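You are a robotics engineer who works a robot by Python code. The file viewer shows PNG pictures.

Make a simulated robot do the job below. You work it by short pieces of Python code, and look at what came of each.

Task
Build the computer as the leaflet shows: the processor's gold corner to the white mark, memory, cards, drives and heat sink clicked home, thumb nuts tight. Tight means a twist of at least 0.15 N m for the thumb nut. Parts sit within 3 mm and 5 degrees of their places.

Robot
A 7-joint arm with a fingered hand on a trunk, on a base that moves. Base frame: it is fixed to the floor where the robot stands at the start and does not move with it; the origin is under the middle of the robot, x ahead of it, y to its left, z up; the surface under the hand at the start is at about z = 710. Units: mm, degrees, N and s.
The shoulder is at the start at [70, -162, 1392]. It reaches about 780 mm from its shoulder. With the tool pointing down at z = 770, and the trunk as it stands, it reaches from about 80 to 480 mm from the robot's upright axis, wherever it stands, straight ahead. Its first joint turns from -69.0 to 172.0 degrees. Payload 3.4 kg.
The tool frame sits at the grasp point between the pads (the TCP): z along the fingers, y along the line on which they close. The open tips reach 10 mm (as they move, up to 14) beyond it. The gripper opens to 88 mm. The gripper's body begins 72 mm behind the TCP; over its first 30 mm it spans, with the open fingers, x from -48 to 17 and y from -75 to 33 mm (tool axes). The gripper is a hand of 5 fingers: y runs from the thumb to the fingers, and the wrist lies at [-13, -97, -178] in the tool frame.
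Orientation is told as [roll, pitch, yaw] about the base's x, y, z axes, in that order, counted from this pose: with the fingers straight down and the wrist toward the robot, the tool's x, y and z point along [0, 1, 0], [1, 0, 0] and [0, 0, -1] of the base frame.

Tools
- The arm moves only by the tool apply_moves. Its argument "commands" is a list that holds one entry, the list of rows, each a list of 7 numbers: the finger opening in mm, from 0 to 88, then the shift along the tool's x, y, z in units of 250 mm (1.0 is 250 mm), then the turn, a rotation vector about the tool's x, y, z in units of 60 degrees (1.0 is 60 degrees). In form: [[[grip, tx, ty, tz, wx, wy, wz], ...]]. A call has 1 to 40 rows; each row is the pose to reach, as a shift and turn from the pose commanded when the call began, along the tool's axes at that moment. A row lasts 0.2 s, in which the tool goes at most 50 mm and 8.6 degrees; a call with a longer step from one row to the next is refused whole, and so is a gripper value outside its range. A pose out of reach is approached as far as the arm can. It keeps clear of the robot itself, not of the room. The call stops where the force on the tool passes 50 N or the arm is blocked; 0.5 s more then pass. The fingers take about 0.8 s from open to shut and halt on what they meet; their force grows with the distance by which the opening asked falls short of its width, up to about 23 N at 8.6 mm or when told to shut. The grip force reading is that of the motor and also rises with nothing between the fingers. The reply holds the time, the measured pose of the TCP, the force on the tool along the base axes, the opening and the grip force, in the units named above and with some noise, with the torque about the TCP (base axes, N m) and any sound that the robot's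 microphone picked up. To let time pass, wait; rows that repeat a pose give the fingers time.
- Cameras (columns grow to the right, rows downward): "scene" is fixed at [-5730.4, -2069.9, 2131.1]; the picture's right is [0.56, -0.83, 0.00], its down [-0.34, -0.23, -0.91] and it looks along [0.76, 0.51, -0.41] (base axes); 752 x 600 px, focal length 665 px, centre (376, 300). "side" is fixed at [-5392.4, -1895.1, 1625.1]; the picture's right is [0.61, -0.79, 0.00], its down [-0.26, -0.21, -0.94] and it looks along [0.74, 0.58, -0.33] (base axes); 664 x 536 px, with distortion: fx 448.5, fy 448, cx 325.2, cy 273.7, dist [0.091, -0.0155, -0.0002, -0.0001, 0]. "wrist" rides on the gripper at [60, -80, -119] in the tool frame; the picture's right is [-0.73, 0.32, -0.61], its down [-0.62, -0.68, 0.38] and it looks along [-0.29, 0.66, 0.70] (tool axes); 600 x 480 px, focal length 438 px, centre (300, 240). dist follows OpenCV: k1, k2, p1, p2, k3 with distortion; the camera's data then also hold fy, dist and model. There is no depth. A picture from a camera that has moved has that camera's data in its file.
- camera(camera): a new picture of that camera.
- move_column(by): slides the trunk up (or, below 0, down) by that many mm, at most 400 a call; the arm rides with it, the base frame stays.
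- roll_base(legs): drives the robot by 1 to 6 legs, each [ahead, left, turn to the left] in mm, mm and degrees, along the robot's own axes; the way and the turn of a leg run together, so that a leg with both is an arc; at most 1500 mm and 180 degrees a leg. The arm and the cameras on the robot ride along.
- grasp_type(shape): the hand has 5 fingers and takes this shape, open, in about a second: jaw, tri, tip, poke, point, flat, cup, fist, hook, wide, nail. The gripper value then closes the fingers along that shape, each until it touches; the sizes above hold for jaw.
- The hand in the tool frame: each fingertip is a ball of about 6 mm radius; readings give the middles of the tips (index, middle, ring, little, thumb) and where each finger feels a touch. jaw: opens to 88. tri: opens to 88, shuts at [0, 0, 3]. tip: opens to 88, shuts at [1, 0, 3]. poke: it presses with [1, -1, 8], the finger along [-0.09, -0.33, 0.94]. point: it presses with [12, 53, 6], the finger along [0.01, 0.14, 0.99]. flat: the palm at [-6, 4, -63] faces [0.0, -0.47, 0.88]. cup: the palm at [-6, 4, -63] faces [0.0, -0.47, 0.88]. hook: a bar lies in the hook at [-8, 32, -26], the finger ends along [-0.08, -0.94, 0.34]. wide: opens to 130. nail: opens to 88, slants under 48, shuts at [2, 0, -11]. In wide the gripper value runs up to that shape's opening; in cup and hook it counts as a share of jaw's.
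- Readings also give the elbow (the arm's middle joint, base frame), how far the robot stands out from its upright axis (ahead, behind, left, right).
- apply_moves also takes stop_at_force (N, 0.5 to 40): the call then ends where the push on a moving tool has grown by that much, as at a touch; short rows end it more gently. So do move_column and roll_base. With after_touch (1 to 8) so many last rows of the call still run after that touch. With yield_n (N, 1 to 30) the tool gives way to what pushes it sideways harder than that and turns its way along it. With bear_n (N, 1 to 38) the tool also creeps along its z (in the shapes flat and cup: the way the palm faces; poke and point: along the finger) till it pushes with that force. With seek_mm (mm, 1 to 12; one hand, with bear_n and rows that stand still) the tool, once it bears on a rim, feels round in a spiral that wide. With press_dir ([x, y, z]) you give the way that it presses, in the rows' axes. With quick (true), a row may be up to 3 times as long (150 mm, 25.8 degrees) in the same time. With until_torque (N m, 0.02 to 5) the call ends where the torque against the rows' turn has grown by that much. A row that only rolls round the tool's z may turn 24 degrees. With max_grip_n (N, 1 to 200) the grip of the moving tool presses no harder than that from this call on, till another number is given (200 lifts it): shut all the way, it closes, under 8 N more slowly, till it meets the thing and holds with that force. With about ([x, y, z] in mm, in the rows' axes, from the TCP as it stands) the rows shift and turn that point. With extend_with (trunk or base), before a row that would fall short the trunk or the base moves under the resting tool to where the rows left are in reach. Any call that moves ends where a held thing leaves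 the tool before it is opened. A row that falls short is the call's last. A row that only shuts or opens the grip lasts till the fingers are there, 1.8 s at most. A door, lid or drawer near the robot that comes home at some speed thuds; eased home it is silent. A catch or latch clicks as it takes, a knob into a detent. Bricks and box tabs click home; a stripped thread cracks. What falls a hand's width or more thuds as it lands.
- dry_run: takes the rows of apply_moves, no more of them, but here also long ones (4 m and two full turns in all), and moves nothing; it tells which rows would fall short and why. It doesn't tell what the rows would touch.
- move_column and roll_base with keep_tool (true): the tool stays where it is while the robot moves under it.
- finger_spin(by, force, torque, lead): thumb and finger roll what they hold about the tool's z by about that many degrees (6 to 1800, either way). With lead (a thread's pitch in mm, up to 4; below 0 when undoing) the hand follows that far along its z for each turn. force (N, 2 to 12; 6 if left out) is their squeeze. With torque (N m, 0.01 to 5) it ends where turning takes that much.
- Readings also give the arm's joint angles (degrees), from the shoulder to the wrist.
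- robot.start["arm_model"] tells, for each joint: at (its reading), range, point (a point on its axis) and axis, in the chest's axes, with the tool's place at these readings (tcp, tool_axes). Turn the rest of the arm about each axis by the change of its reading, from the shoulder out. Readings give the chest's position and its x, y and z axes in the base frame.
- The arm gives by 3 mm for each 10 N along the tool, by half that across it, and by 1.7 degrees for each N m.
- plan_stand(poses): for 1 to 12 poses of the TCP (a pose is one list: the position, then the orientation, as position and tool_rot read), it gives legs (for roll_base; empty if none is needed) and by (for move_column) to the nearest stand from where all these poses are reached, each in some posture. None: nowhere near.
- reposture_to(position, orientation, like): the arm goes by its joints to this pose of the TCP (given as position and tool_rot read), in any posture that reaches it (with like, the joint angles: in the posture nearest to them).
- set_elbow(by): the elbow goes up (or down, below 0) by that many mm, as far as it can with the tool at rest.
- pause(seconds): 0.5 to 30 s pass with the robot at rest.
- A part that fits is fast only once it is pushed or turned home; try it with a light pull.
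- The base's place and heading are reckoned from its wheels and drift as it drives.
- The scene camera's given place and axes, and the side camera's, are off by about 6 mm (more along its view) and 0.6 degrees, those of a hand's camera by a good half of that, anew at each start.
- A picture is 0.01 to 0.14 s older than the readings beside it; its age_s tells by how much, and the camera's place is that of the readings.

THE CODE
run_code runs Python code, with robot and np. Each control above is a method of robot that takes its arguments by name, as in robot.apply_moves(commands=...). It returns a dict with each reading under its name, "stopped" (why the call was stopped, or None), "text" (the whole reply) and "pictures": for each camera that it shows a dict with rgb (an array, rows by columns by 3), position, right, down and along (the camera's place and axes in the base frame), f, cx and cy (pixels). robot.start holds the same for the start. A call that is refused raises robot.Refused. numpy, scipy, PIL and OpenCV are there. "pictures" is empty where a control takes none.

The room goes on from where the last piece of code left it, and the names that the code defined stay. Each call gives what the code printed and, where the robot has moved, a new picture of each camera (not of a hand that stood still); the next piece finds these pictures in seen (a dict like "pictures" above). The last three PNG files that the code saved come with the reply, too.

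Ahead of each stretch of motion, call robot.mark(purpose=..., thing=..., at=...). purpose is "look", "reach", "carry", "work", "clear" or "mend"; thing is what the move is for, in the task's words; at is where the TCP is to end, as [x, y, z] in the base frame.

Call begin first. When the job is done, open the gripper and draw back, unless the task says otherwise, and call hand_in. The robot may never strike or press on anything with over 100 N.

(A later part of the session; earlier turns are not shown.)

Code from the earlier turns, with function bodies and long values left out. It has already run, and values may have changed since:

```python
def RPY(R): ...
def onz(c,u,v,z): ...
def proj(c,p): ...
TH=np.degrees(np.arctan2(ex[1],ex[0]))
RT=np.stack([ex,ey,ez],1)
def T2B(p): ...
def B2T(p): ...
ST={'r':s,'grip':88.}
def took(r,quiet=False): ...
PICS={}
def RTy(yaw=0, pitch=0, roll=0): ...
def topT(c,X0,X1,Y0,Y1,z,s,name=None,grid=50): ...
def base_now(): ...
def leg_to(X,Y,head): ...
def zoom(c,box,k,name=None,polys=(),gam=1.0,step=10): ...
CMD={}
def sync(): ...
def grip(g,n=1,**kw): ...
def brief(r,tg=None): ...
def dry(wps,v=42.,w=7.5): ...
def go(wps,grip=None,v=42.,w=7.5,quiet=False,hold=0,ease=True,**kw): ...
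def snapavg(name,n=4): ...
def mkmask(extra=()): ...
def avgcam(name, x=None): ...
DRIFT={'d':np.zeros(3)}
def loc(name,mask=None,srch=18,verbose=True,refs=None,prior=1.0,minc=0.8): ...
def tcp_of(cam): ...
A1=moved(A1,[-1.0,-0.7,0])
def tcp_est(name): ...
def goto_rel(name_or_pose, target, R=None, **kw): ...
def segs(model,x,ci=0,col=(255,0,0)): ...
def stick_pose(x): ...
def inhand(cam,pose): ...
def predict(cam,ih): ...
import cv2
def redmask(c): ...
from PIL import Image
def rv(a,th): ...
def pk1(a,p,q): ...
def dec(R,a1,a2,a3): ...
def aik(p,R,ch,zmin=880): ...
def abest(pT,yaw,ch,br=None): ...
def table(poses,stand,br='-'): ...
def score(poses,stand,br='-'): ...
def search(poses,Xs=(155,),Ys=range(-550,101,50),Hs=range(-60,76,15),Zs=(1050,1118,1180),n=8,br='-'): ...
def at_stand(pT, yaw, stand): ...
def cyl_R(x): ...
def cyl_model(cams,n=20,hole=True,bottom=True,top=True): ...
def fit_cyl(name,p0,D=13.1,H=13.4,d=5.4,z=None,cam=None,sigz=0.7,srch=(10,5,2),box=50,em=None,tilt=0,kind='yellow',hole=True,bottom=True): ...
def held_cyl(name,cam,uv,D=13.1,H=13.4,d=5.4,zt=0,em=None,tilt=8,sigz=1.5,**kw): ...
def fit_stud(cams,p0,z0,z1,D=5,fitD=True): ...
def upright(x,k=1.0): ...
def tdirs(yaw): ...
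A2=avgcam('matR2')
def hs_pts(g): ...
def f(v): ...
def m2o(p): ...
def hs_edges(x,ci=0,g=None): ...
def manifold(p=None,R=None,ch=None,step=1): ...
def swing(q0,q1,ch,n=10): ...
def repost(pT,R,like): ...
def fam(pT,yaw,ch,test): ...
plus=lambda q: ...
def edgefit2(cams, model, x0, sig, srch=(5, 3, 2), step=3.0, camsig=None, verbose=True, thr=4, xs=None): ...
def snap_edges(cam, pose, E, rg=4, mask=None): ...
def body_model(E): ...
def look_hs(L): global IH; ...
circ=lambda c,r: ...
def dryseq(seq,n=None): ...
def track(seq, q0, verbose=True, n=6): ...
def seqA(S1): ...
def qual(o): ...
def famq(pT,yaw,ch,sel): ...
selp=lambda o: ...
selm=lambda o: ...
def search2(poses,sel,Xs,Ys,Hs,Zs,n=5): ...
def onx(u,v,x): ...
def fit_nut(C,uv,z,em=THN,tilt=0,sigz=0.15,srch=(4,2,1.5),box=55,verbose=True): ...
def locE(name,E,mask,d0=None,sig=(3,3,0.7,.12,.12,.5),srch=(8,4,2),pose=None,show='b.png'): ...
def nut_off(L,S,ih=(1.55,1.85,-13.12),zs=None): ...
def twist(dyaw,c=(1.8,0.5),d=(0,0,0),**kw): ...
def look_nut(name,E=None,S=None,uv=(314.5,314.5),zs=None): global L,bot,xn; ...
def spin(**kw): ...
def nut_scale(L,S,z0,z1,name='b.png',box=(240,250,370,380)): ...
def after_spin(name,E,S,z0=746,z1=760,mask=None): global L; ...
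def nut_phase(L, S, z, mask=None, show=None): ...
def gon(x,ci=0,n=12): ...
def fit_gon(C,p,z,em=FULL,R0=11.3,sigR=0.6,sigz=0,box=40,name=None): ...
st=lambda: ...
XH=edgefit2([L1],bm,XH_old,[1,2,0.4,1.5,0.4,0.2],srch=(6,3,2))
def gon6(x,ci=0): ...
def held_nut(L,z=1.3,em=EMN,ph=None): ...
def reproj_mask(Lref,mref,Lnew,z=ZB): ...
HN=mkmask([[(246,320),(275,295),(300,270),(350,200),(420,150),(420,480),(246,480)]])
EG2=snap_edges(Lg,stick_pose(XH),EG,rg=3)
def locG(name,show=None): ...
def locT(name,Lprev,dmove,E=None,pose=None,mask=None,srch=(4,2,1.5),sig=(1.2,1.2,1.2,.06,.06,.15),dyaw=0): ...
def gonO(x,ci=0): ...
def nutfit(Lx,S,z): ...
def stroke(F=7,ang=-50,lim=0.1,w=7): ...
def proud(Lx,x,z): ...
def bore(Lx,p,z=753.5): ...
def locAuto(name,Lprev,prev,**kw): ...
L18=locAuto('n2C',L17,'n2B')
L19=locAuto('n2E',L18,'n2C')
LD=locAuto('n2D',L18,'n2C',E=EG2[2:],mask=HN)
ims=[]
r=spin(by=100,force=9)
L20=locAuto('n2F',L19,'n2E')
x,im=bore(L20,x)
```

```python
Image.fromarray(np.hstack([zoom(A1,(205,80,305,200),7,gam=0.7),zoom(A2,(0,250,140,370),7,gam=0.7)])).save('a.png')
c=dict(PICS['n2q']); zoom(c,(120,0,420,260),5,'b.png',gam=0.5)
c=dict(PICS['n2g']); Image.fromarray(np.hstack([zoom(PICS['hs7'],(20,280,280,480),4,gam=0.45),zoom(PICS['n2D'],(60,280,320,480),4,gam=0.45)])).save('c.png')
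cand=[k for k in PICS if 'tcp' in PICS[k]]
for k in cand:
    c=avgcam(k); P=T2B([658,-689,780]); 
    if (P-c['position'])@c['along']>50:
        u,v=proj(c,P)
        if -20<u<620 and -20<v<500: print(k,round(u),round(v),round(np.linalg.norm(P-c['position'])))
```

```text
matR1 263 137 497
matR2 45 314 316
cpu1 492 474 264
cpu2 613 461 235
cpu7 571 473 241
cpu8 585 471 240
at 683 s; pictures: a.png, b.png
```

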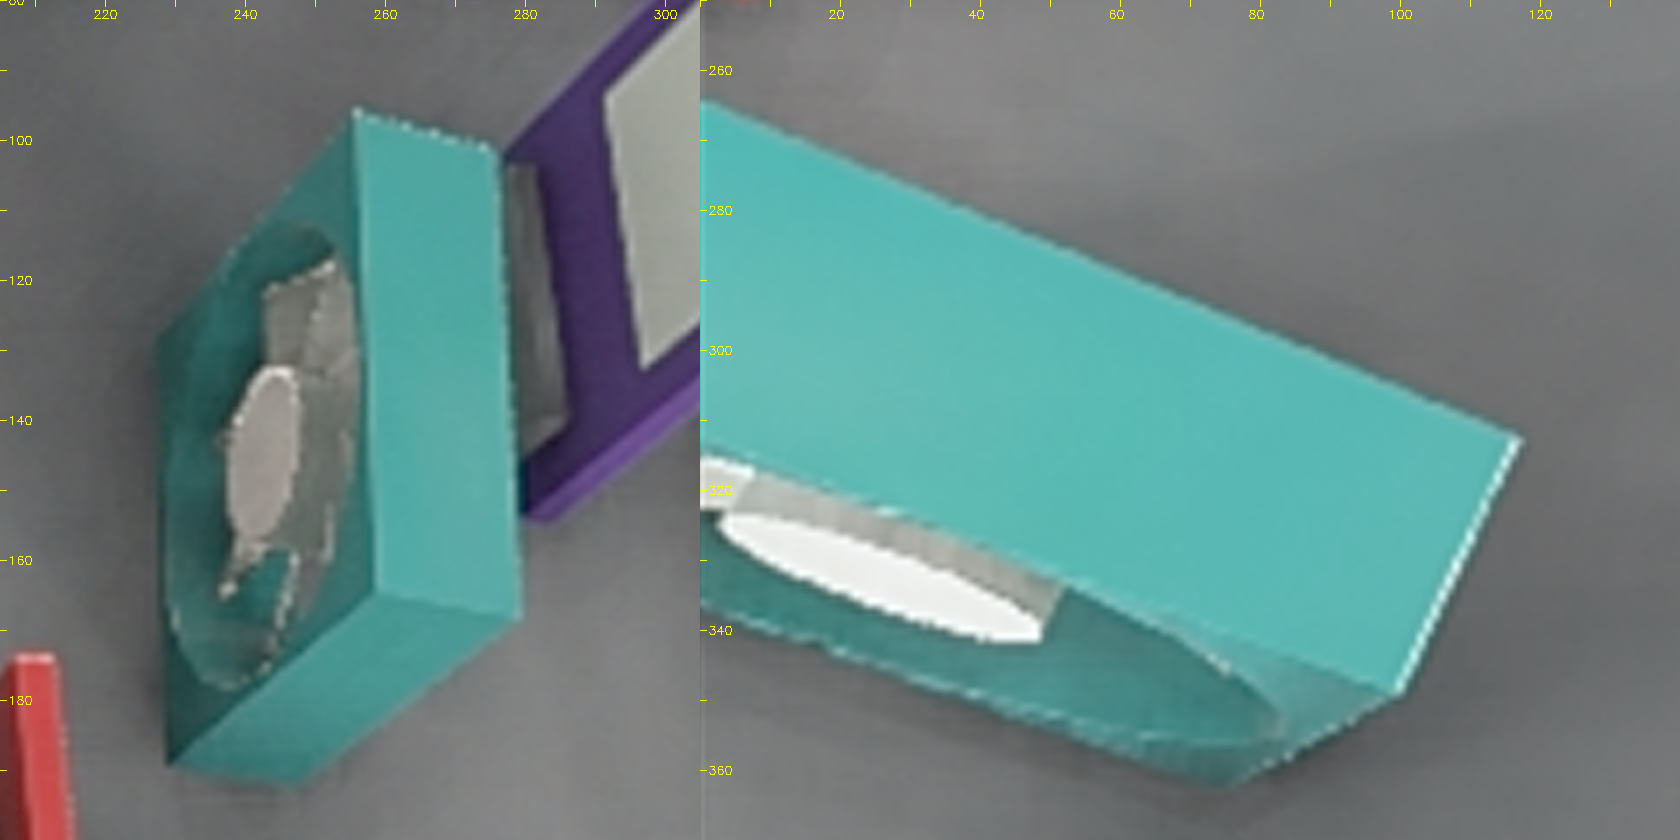

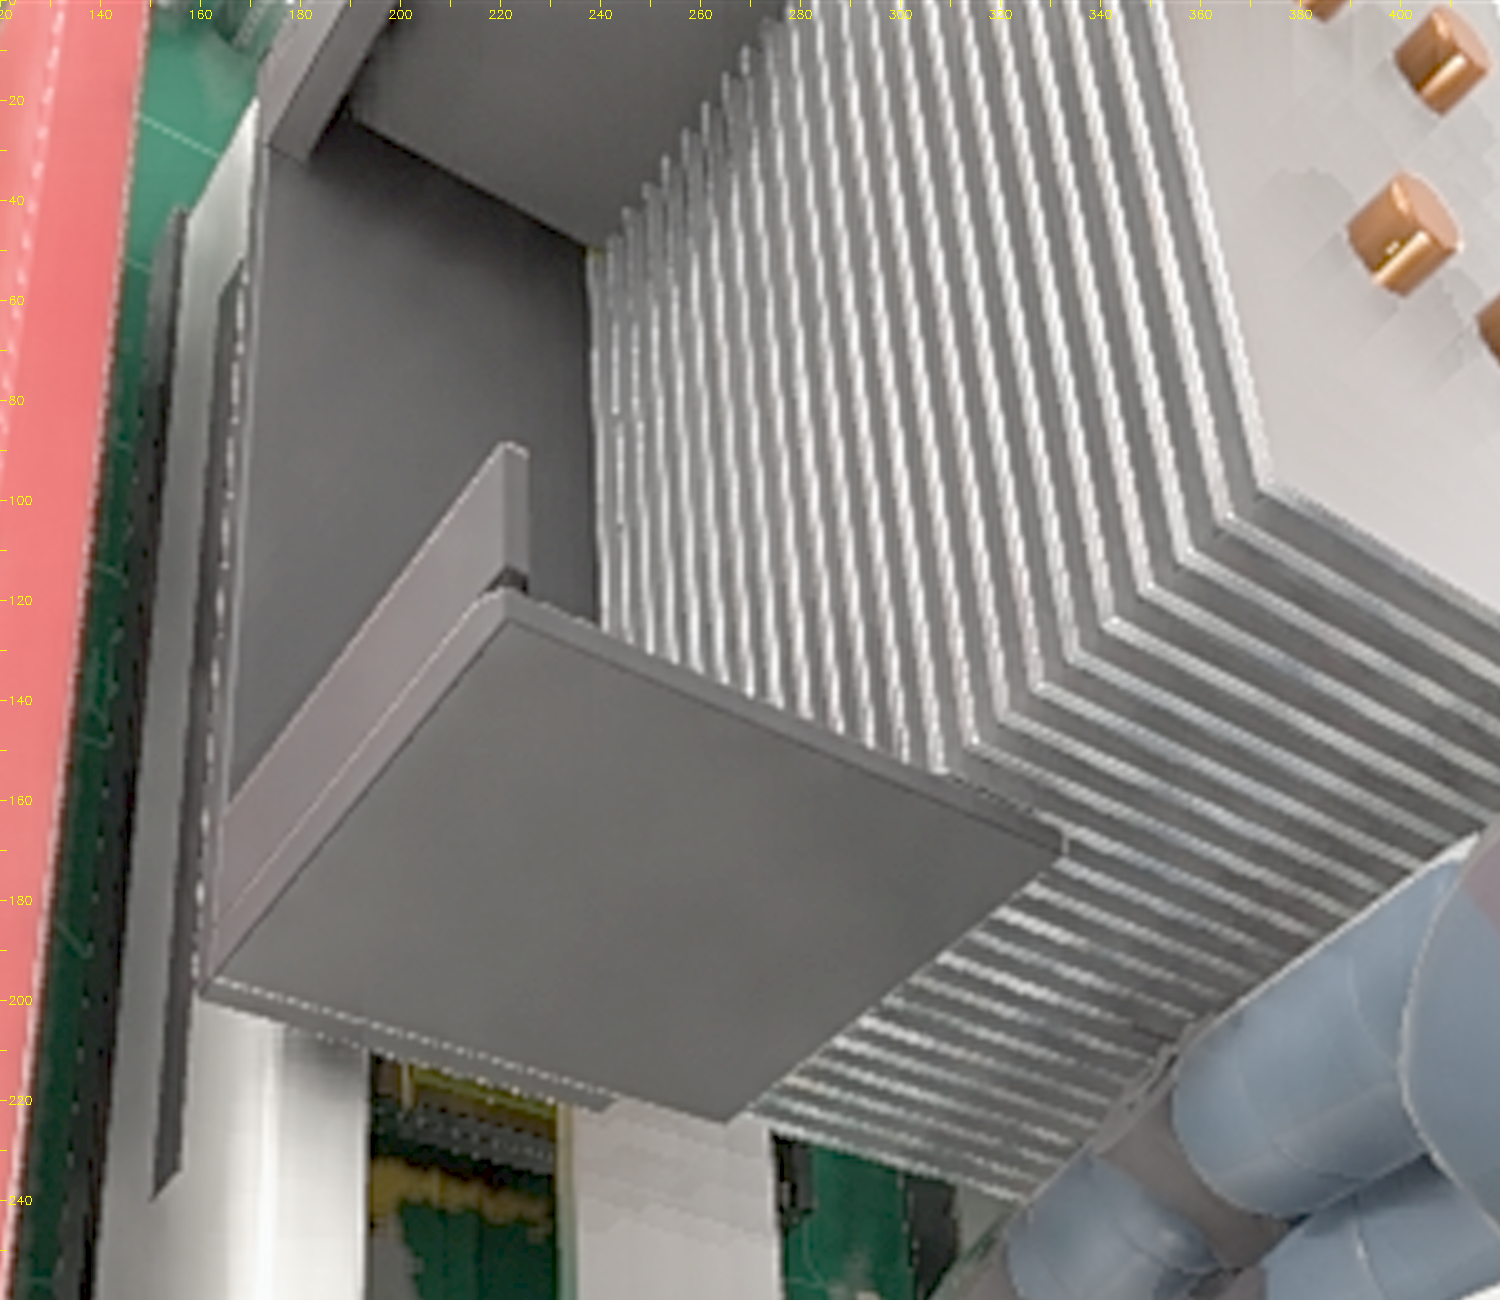

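```python
def boxedges(x,cam):
    # x: X,Y,Ztop,yaw,roll,pitch,L,W,H ; visible edges of a box
    o,R=stick_pose(x[:6]); cp=R.T@(B2T(cam['position'])-o); a,b,h=x[6]/2,x[7]/2,x[8]; E=[]
    vx={1:cp[0]>a,-1:cp[0]<-a}; vy={1:cp[1]>b,-1:cp[1]<-b}
    for s in (1,-1):
        E+=[([-a+1,s*b,0],[a-1,s*b,0]),([s*a,-b+1,0],[s*a,b-1,0])]
    for s in (1,-1):
        if boxedges.vis is None: break
    return o,R,a,b,h,vx,vy,E
def boxmodel(cams,x0):
    vis=[]
    for cam in cams:
        o,R=stick_pose(x0[:6]); cp=R.T@(B2T(cam['position'])-o); a,b=x0[6]/2,x0[7]/2
        vis.append(({1:cp[0]>a+3,-1:cp[0]<-a-3},{1:cp[1]>b+3,-1:cp[1]<-b-3}))
    def m(x,ci=0):
        o,R=stick_pose(x[:6]); a,b,h=x[6]/2,x[7]/2,x[8]; vx,vy=vis[ci]; E=[]
        for s in (1,-1):
            E+=[([-a+1,s*b,0],[a-1,s*b,0]),([s*a,-b+1,0],[s*a,b-1,0])]
            if vy[s]: E+=[([-a+1,s*b,-h],[a-1,s*b,-h])]
            if vx[s]: E+=[([s*a,-b+1,-h],[s*a,b-1,-h])]
            for t in (1,-1):
                if vx[s] or vy[t]: E+=[([s*a,t*b,-1],[s*a,t*b,-h+1])]
        return (o+np.array(E,float)@R.T)@RT.T
    return m
cams=[dict(A1),dict(A2)]
for c in cams: c['emask']=None
P=[B2T(onz(A1,*uv,794)) for uv in ((255.5,96),(276.5,101.5),(279.5,168),(258.8,164))]; print(np.round(P,1))
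P2=[B2T(onz(A2,*uv,794)) for uv in ((117.5,312.5),(100,349))]; print(np.round(P2,1))
x0=np.array([*np.mean(P,0)[:2],794,0,0,0,80,25,80]); m=boxmodel(cams,x0)
xf=edgefit2(cams,m,x0,[5,5,4,4,0,0,3,2,4],srch=(6,4,2,1.5),camsig=(2,2,1,.2,.2,.2))
cs=edgefit2.cams
Image.fromarray(np.hstack([zoom(cs[0],(205,80,305,200),7,gam=0.7,polys=segs(m,xf,0)),zoom(cs[1],(0,250,140,370),7,gam=0.7,polys=segs(m,xf,1))])).save('a.png')
ps=[([658,-689,790],90),([658,-689,880],90),([539.5,-279.5,846],90),([539.5,-279.5,905],90)]
o=search2(ps,selm,(155,),range(-560,-299,30),range(0,76,10),(1180,1225,1270),n=8)
```

```text
[[ 693.8 -676.   794. ]
 [ 694.5 -701.9  794. ]
 [ 614.9 -702.2  794. ]
 [ 614.8 -677.5  794. ]]
[[ 694.2 -674.7  794. ]
 [ 694.4 -699.3  794. ]]
edgefit2 [654.46, -688.58, 794.36, 0.89, 0.0, 0.0, 79.45, 25.08, 78.9] n 234 med 0.22 in 0.97
[[ 0.16  0.22  0.11  0.02 -0.    0.05]
 [-0.15 -0.35 -0.13 -0.05 -0.01 -0.03]]
(31, (155, -500, 10, 1225), [[58, 54, -93, 66, 131, -49, -95, 32, 1117], [77, 62, -106, 81, 131, -50, -85, 31, 1181], [60, 11, -90, 88, 62, -46, -2, 34, 1071], [72, 12, -96, 95, 68, -45, 7, 35, 1129]])
(30, (155, -560, 20, 1270), [[39, 56, -74, 67, 122, -44, -90, 37, 1125], [42, 67, -67, 86, 113, -49, -74, 32, 1170], [57, 10, -92, 77, 59, -39, 1, 33, 1102], [65, 13, -92, 86, 61, -44, 8, 36, 1137]])
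(30, (155, -530, 10, 1180), [[66, 57, -98, 77, 126, -47, -83, 34, 1100], [88, 62, -112, 89, 129, -49, -75, 32, 1164], [67, 7, -91, 87, 66, -48, 2, 30, 1057], [76, 8, -92, 93, 71, -50, 7, 31, 1103]])
(30, (155, -500, 10, 1180), [[67, 59, -99, 74, 130, -49, -89, 32, 1104], [90, 64, -115, 86, 133, -51, -82, 30, 1169], [70, 12, -96, 94, 66, -44, 6, 35, 1073], [84, 12, -102, 99, 75, -41, 12, 35, 1141]])
(29, (155, -500, 10, 1270), [[52, 48, -90, 54, 133, -51, -103, 30, 1129], [67, 59, -99, 74, 130, -49, -89, 32, 1194], [54, 9, -90, 80, 61, -42, -8, 32, 1090], [66, 11, -96, 90, 64, -43, 3, 34, 1141]])
(28, (155, -530, 10, 1225), [[58, 52, -93, 69, 127, -47, -89, 34, 1114], [76, 60, -104, 84, 127, -48, -79, 33, 1177], [61, 5, -91, 81, 63, -45, -3, 28, 1073], [69, 7, -91, 89, 67, -49, 4, 30, 1112]])
(28, (155, -470, 10, 1225), [[58, 55, -94, 62, 134, -53, -101, 28, 1119], [78, 64, -108, 78, 135, -53, -91, 28, 1185], [63, 16, -96, 93, 63, -42, 1, 39, 1087], [77, 17, -102, 100, 68, -40, 10, 40, 1149]])
(27, (155, -530, 10, 1270), [[52, 46, -90, 58, 129, -48, -97, 33, 1127], [66, 57, -98, 77, 126, -47, -83, 34, 1190], [55, 4, -91, 74, 63, -41, -9, 27, 1093], [63, 6, -91, 83, 64, -46, -1, 29, 1127]])
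at 683 s; pictures: a.png
```

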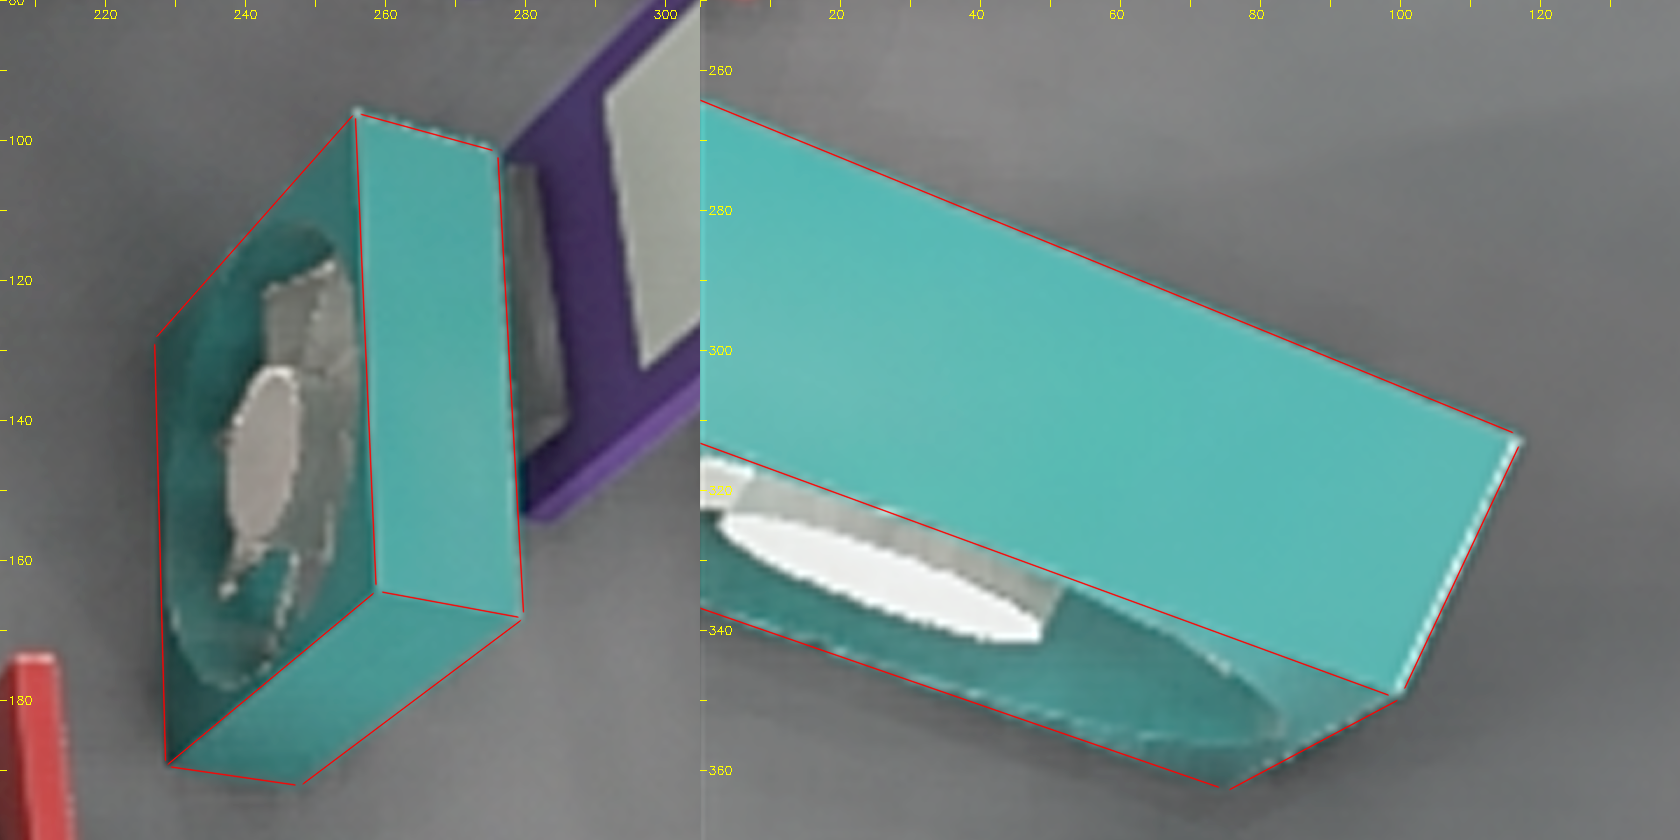

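```python
XF=np.array([654.5,-688.6,794.4,0.9,0,0,80,25,80]); S3=(155,-500,10)
p1,y1=at_stand(m2o([XF[0],XF[1],895]),91,S3); print(p1,y1)
p0=B2T(CMD['p'])
wps=[(T2B([p0[0],p0[1],850]),RTy(102),30.),(T2B([p0[0]+10,p0[1]+8,885]),RTy(101),50.),(T2B(p1),RTy(y1),70.)]
rr=dry(wps)
if 'every row is in reach' in rr['text']:
    robot.mark(purpose='clear',thing='thumb nut',at=T2B(p1).tolist())
    r=go(wps,v=36); snapavg('f0')
    robot.mark(purpose='reach',thing='fan',at=T2B([XF[0],XF[1],792]).tolist())
    r=robot.grasp_type(shape='tri'); took(r,True); ST['grip']=88.
    r=robot.roll_base(legs=[leg_to(*S3)]); took(r,True); brief(r); sync(); print(base_now()); snapavg('f1')
    Image.fromarray(PICS['f0']['rgb']).save('a.png')
```

```text
[ 676.16768071 -172.79737507  895.        ] 100.76907421993482
every row is in reach

t=685.2 T=[677.1, -174.6, 896.1] rot=[0.1, 0.2, 101.1] F=[-0.9, -0.3, 0.2] M=[0.01, 0.0, -0.01] w=70.1 ff=0.0 q=[64, 65, -84, 85, 119, -58, -77] err=[1.0, -1.8, 1.1]
t=689.5 T=[658.8, -693.4, 896.1] rot=[0.1, 0.2, 91.6] F=[0.3, 0.3, 0.0] M=[0.0, 0.0, -0.02] w=81.9 ff=0.1 q=[64, 66, -84, 85, 118, -58, -77]
(np.float64(166.01945776793997), np.float64(-507.67981015837057), np.float64(10.169074219934814))
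at 689 s; pictures: scene, wrist, side, a.png
```

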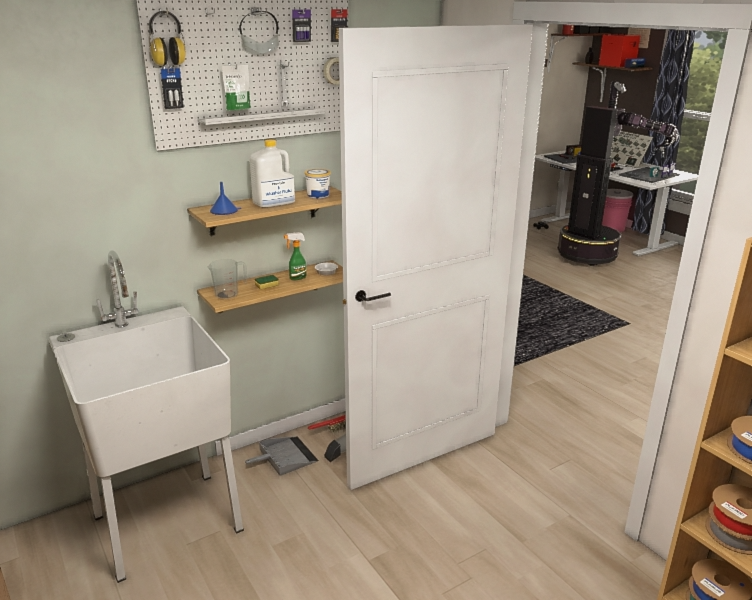

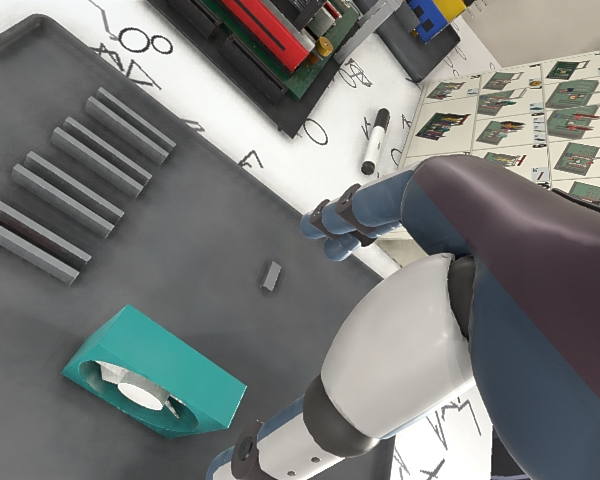

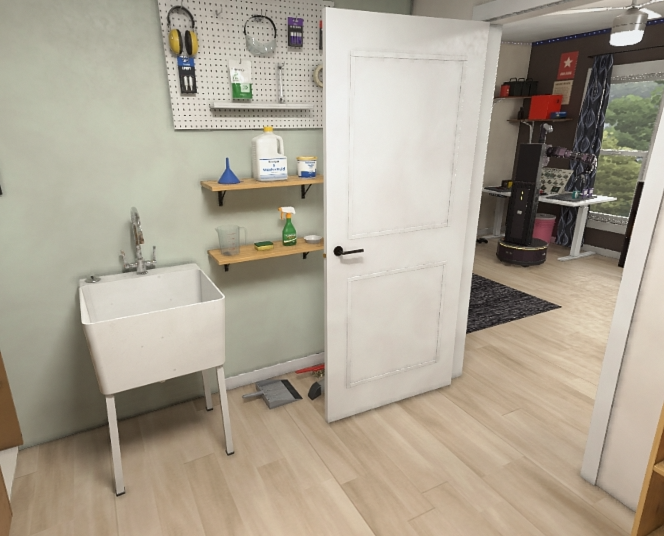

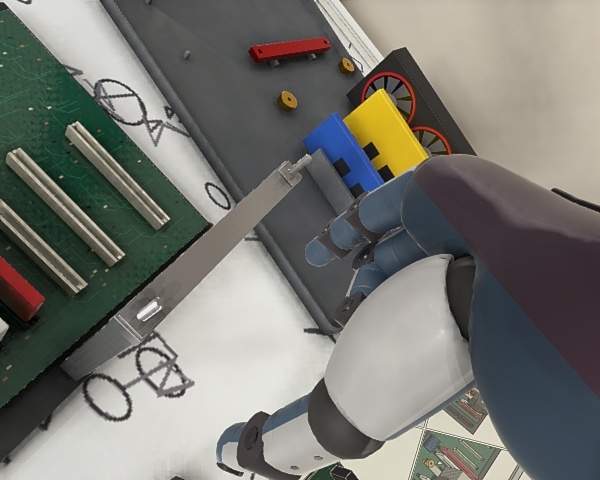

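```python
def fit_fan(C,x0,em,sig=(5,5,0.5,3,0,0),srch=(12,6,3,1.5),name='a.png',box=None):
    C['emask']=em; m=boxmodel([C],x0); x=edgefit2([C],m,x0,[*sig,0,0,0],srch=srch)
    uv=proj(C,np.array(m(x,0)).reshape(-1,3)); b=np.r_[uv.min(0)-15,uv.max(0)+15].astype(int) if box is None else box
    zoom(C,tuple(b),int(900/max(b[2]-b[0],b[3]-b[1])),name,gam=0.7,polys=segs(m,x,0))
    pa,Ra=tcp_of(C); print('top centre in tool',(Ra.T@(T2B(x[:3])-pa)).round(2)); return x
C=avgcam('f1'); P=np.array([B2T(onz(C,*uv,794.4)) for uv in ((128,305),(247,386),(228,428),(92,342))]); print(P.round(1))
x0=XF.copy(); x0[:2]=P.mean(0)[:2]
xf=fit_fan(C,x0,mkmask())
R=RTy(90+xf[3]); tg=xf[:2]-B2T(R@[-0.5,0,0])[:2]
goto_rel('f1',[*tg,815],R=R,grip=46.,v=25); snapavg('f2')
C=avgcam('f2'); Image.fromarray(C['rgb']).save('b.png')
```

```text
[[ 618.5 -676.8  794.4]
 [ 698.4 -674.3  794.4]
 [ 698.8 -699.   794.4]
 [ 616.  -701.8  794.4]]
edgefit2 [658.21, -687.61, 794.44, 1.29, 0.0, 0.0, 80.0, 25.0, 80.0] n 212 med 0.22 in 0.94
top centre in tool [  1.7    6.57 101.97]
t=690.9 T=[658.1, -689.2, 811.8] rot=[0.1, 0.1, 91.6] F=[0.3, 0.0, -0.8] M=[0.01, 0.01, 0.0] w=46.3 ff=0.1 q=[54, 58, -83, 74, 120, -52, -87] err=[1.8, -1.9, -2.9]
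at 691 s; pictures: scene, wrist, side, a.png, b.png
```

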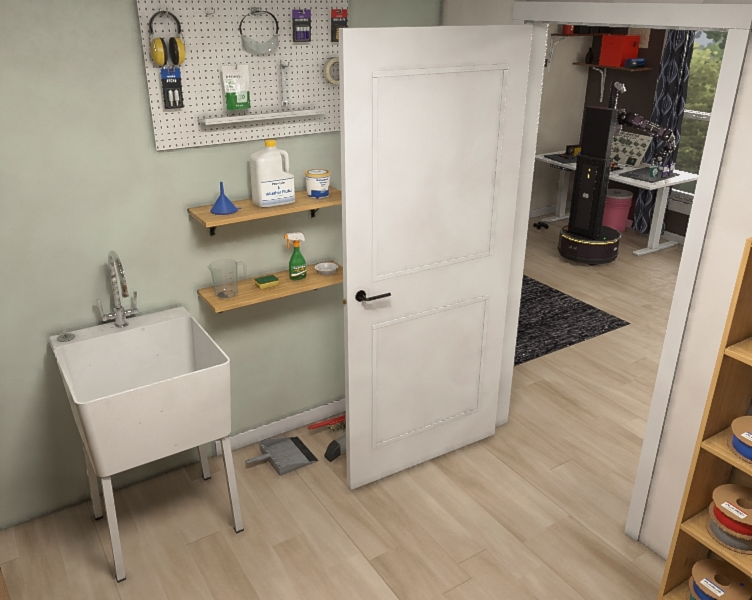

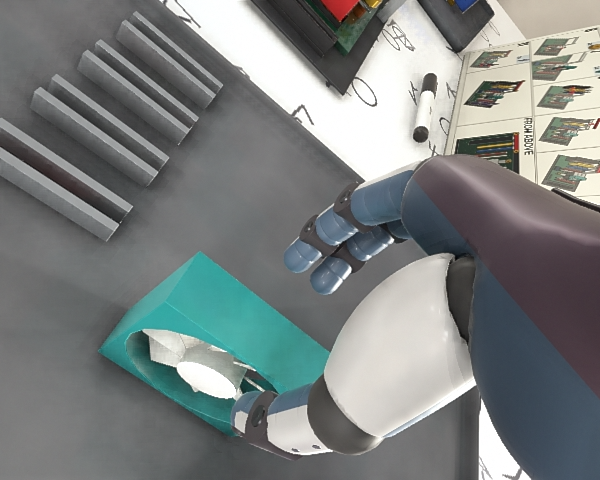

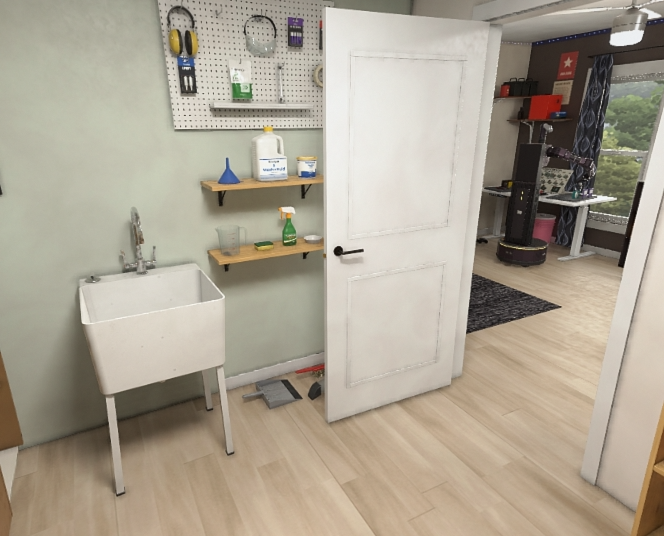

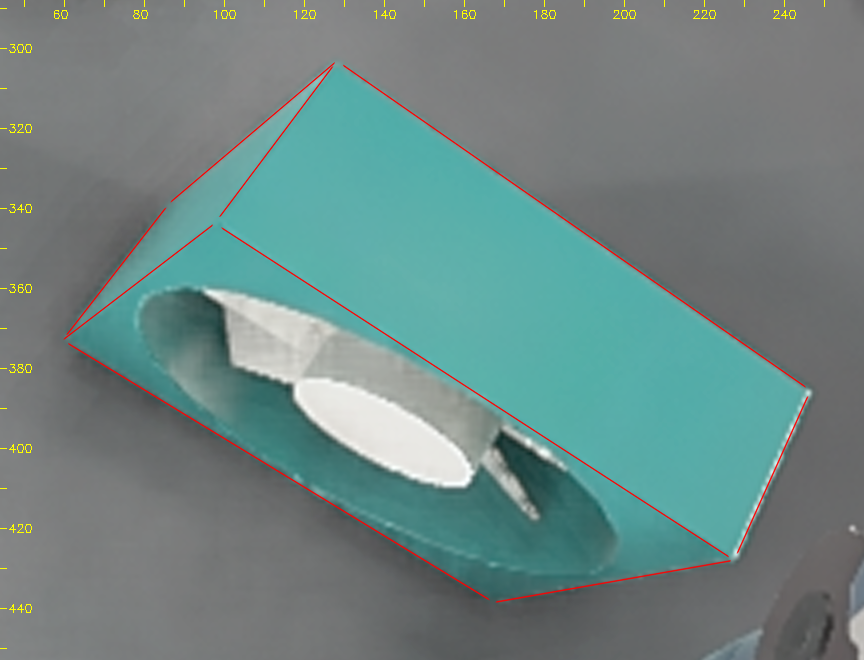

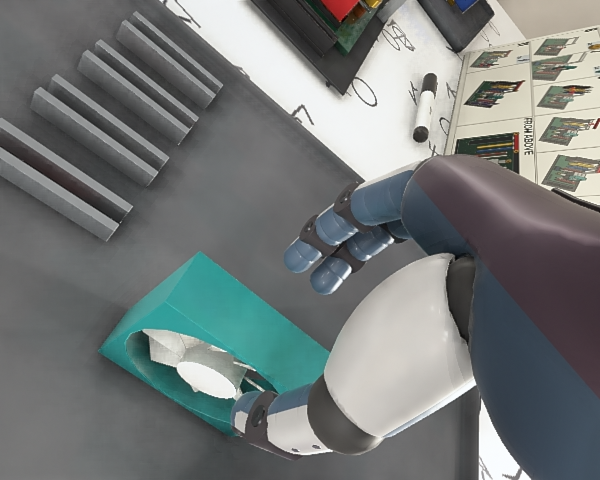

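```python
MF=mkmask([[(228,388),(330,365),(330,470),(228,470)],[(278,230),(420,150),(420,300),(300,300)]])
C=avgcam('f2'); xf=fit_fan(C,xf,MF,sig=(3,3,0.5,1,0,0),srch=(8,4,2,1.5)); print(ST['r']['fingertips'])
pa,Ra=tcp_of(C); R=RTy(90+xf[3]); tg=xf[:2]-B2T(R@[0.3,0,0])[:2]
goto_rel((pa,Ra),[*tg,xf[2]-3.5],R=R,v=8,stop_at_force=5)
r=grip(0,n=1,max_grip_n=9); print(r['fingertips']); snapavg('f3')
```

```text
edgefit2 [658.2, -686.66, 793.68, 1.38, 0.0, 0.0, 80.0, 25.0, 80.0] n 215 med 0.25 in 0.99
top centre in tool [ 0.44  2.33 18.52]
[[6.2, 29.3, 2.7], [-8.2, 30.0, 2.5], [-21.1, -5.5, -46.4], [-29.9, -7.3, -52.5], [0.8, -28.2, 2.7]]
t=692.2 T=[655.6, -687.2, 792.3] rot=[0.1, -0.2, 91.3] F=[0.3, -0.3, 0.7] M=[0.02, 0.01, -0.01] w=45.1 ff=0.1 q=[51, 56, -82, 71, 121, -51, -90] err=[-0.5, -2.3, -0.3]
t=693.7 T=[655.8, -687.3, 792.3] rot=[0.0, -0.2, 91.3] F=[-0.7, -0.3, -0.2] M=[0.0, -0.01, -0.03] w=21.8 ff=9.1 q=[51, 56, -82, 71, 121, -51, -90]
   | mean force: [0.0, -0.23, -0.05]
   | touch: [[6.4, 10.4, 3.1], [-6.6, 11.0, 2.9], -, -, [0.4, -14.0, 1.6]]
[[6.7, 15.5, 3.0], [-7.8, 14.7, 3.1], [-21.5, -6.0, -48.2], [-30.1, -6.8, -54.4], [-0.2, -17.2, 2.2]]
at 694 s; pictures: scene, wrist, side, a.png
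```

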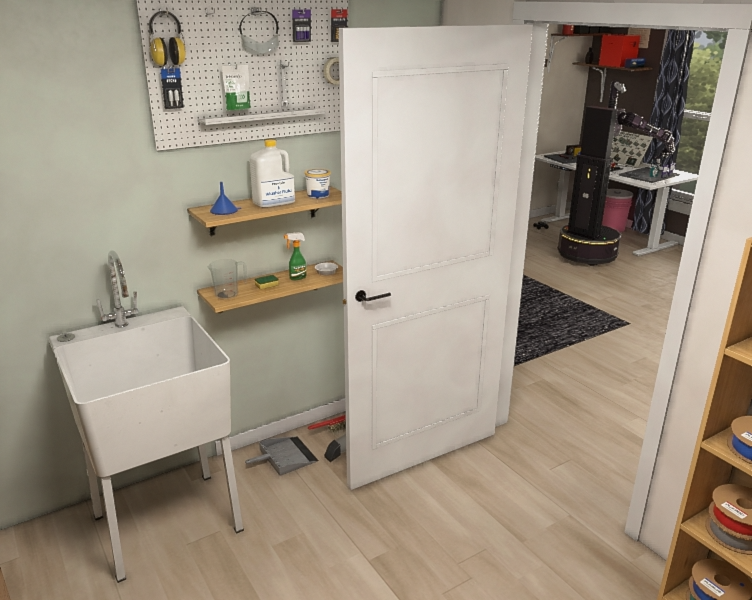

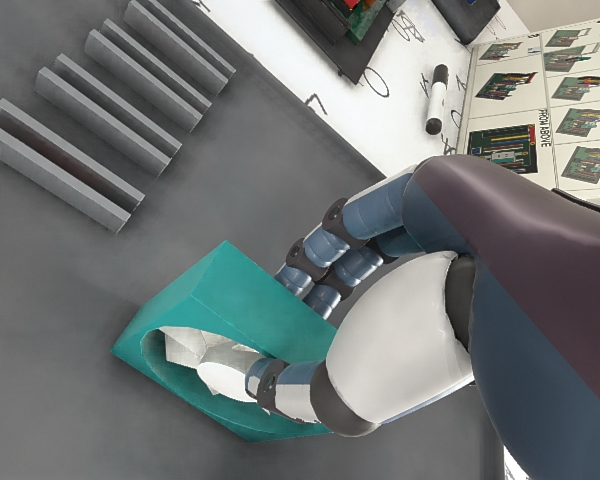

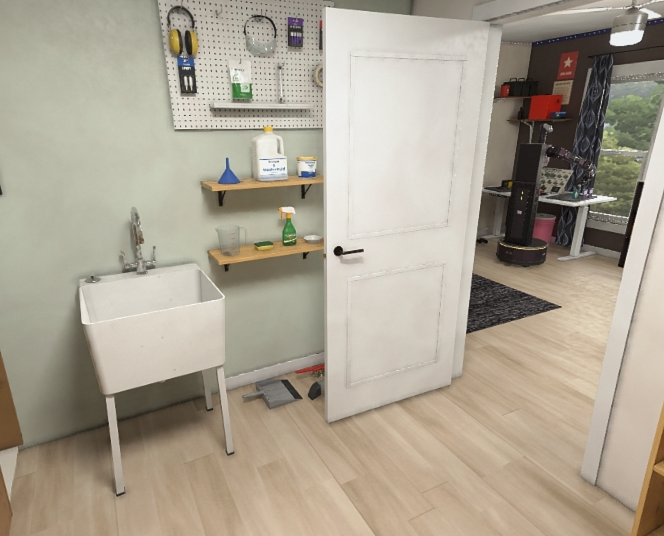

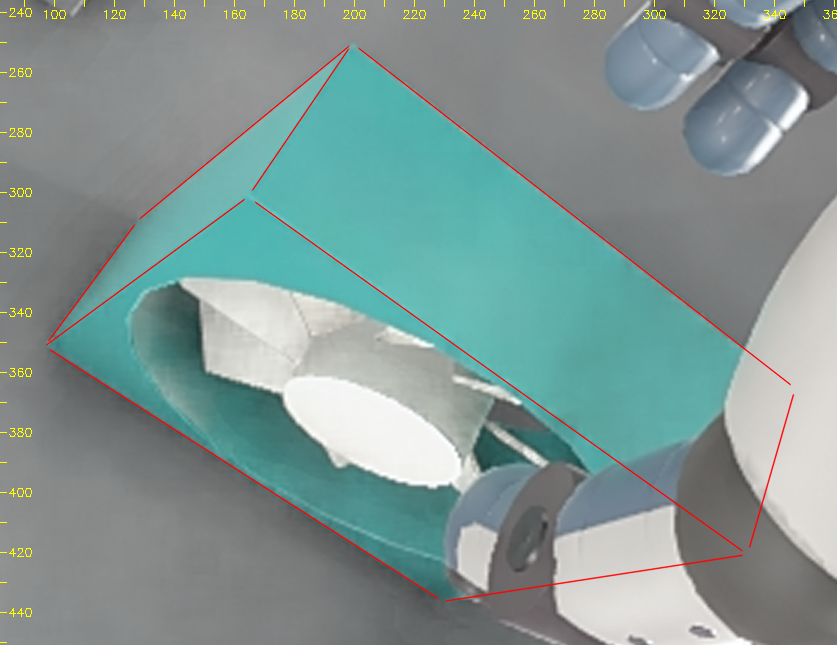

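```python
MF=mkmask([[(243,355),(330,355),(330,445),(243,415)],[(270,270),(300,235),(420,150),(420,330),(340,330),(305,305)]])
C=avgcam('f3'); xf=fit_fan(C,xf,MF,sig=(3,3,1,1,1,1),srch=(8,4,2,1.5)); IHF=inhand(C,stick_pose(xf[:6]))
DRIFT['d']=(-3.7,-1.5,0)
H=m2o([539.5,-280.5,0])
wps=[(CMD['p']+[0,0,30],None),(T2B([648,-660,870]),RTy(91)),(T2B([560,-400,905]),RTy(90)),(T2B([H[0],H[1]-14,905]),RTy(90))]
rr=dry(wps)
if 'every row is in reach' in rr['text']:
    robot.mark(purpose='carry',thing='fan',at=T2B([H[0],H[1],848]).tolist())
    r=go(wps,v=34,max_grip_n=11); snapavg('f4')
    Image.fromarray(zoom(PICS['f4'],(0,0,600,480),2,gam=0.6,step=20)).save('b.png')
```

```text
edgefit2 [657.89, -688.62, 793.99, 1.0, 0.31, -0.13, 80.0, 25.0, 80.0] n 199 med 0.23 in 0.99
top centre in tool [-1.39 -1.37 -1.65]
every row is in reach

t=697.9 T=[541.4, -298.0, 903.1] rot=[0.0, 0.0, 90.4] F=[-1.7, 0.4, -0.7] M=[-0.01, -0.0, 0.0] w=18.9 ff=11.1 q=[69, 15, -93, 99, 64, -48, 7] err=[-1.8, -5.0, -1.9]
   | touch: [[7.5, 10.5, 3.8], [-6.7, 11.0, 3.1], -, -, [1.1, -14.0, 2.9]]
at 698 s; pictures: scene, wrist, side, a.png, b.png
```

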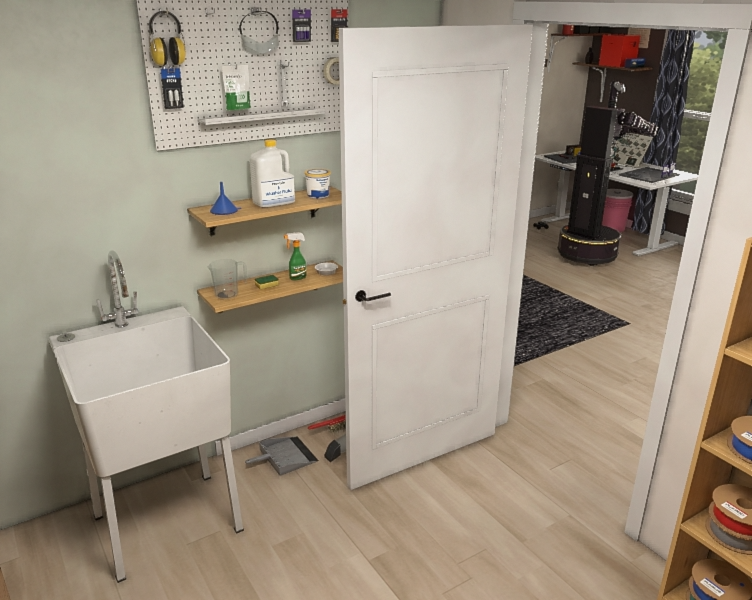

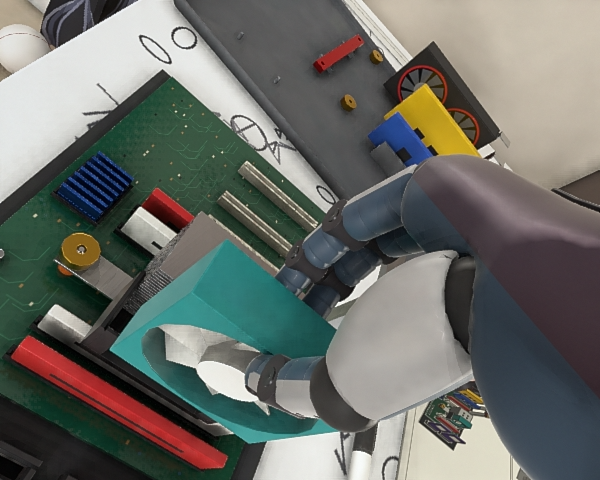

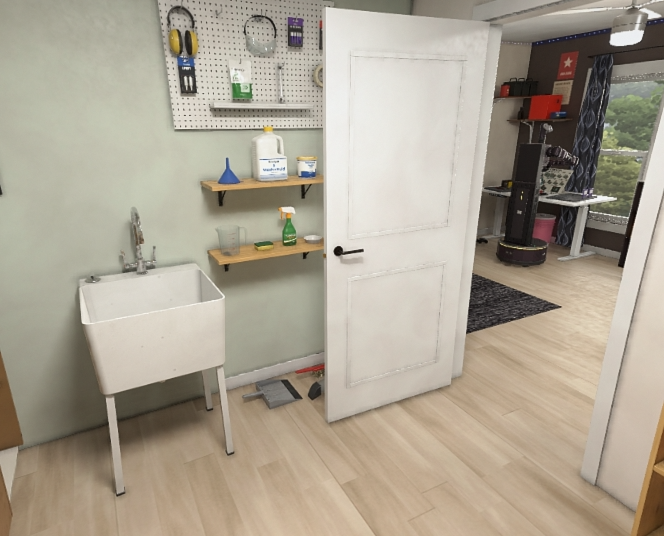

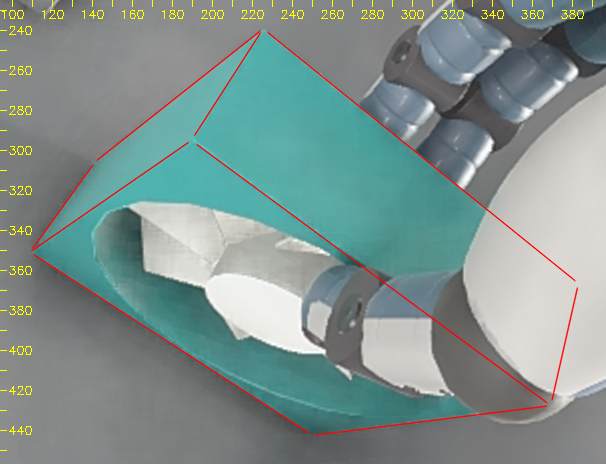

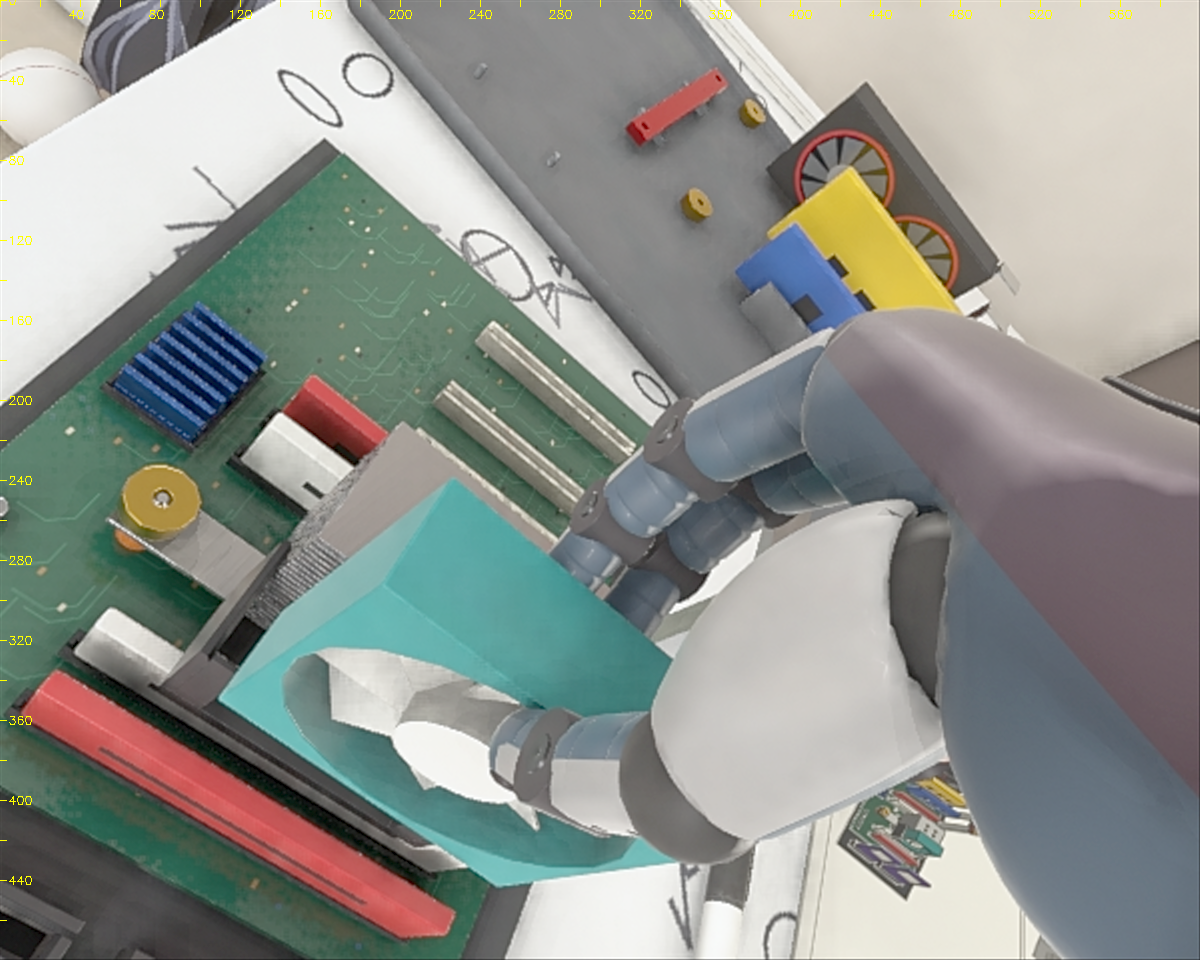

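```python
fanpoly=[(105,350),(140,300),(225,235),(285,275),(340,330),(340,440),(250,448)]
hsp=[(50,255),(62,228),(100,228),(135,275),(200,205),(290,270),(240,440),(215,440),(72,345),(105,300)]
mem=[[(110,230),(155,183),(200,215),(150,262)],[(0,350),(55,298),(100,330),(232,455),(228,472),(200,475)]]
mk=mkmask([fanpoly,hsp,*mem,[(270,270),(300,235),(420,150),(420,330),(340,330),(305,305)]])
L=loc('f4',mask=mk,prior=5,srch=25); pa,Ra=tcp_of(L); d=B2T(pa)-B2T(tcp_est('f4')[0]); print(B2T(pa).round(2),(RPY(Ra)-[0,0,TH]).round(2),'drift',d); DRIFT['d']=(d[0],d[1],0)
Lf4=L
EH=[[[-84.3,-10.1,-88.3],[-55,-10.1,-88.3]],[[-68,10.1,-88.3],[-55,10.1,-88.3]],[[-40,21.1,0],[-40,-21.1,0]],[[-39,22.1,0],[-10,22.1,0]],
    [[-43.4,-15,-24.45],[-43.4,-50,-24.45]],[[-43,-50.94,-60.7],[30,-50.94,-60.7]],[[-43.4,-50.94,-26],[-43.4,-50.94,-60]]]
L['emask']=mkmask([fanpoly]); bmH=body_model(EH)
XH2=edgefit2([L],bmH,XH,[2,2,0.4,1,0.3,0.2],srch=(5,3,2,1.5))
xf=fit_fan(dict(L),np.r_[predict(L,IHF),80,25,80],MF,sig=(1,1,1,1,1,1),srch=(4,2,1.5),name='b.png')
zoom(L,(30,190,260,450),5,'a.png',gam=0.55,polys=segs(bmH,XH2,col=(0,255,255)));
```

```text
loc f4 n 343 / 343 d [ 2.43  3.57  0.53 -0.05 -0.06 -0.49] res 0.08
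[ 541.42 -297.01  904.03] [-0.11  0.01 89.76] drift [-0.46591705  1.42947332  0.52665689]
edgefit2 [538.79, -247.3, 831.05, -0.6, 0.49, 0.03] n 125 med 0.45 in 0.77
edgefit2 [542.98, -296.91, 904.09, -1.35, -0.75, 0.05, 80.0, 25.0, 80.0] n 201 med 0.21 in 0.99
top centre in tool [-1.56  0.1  -0.06]
at 698 s; pictures: b.png, a.png
```

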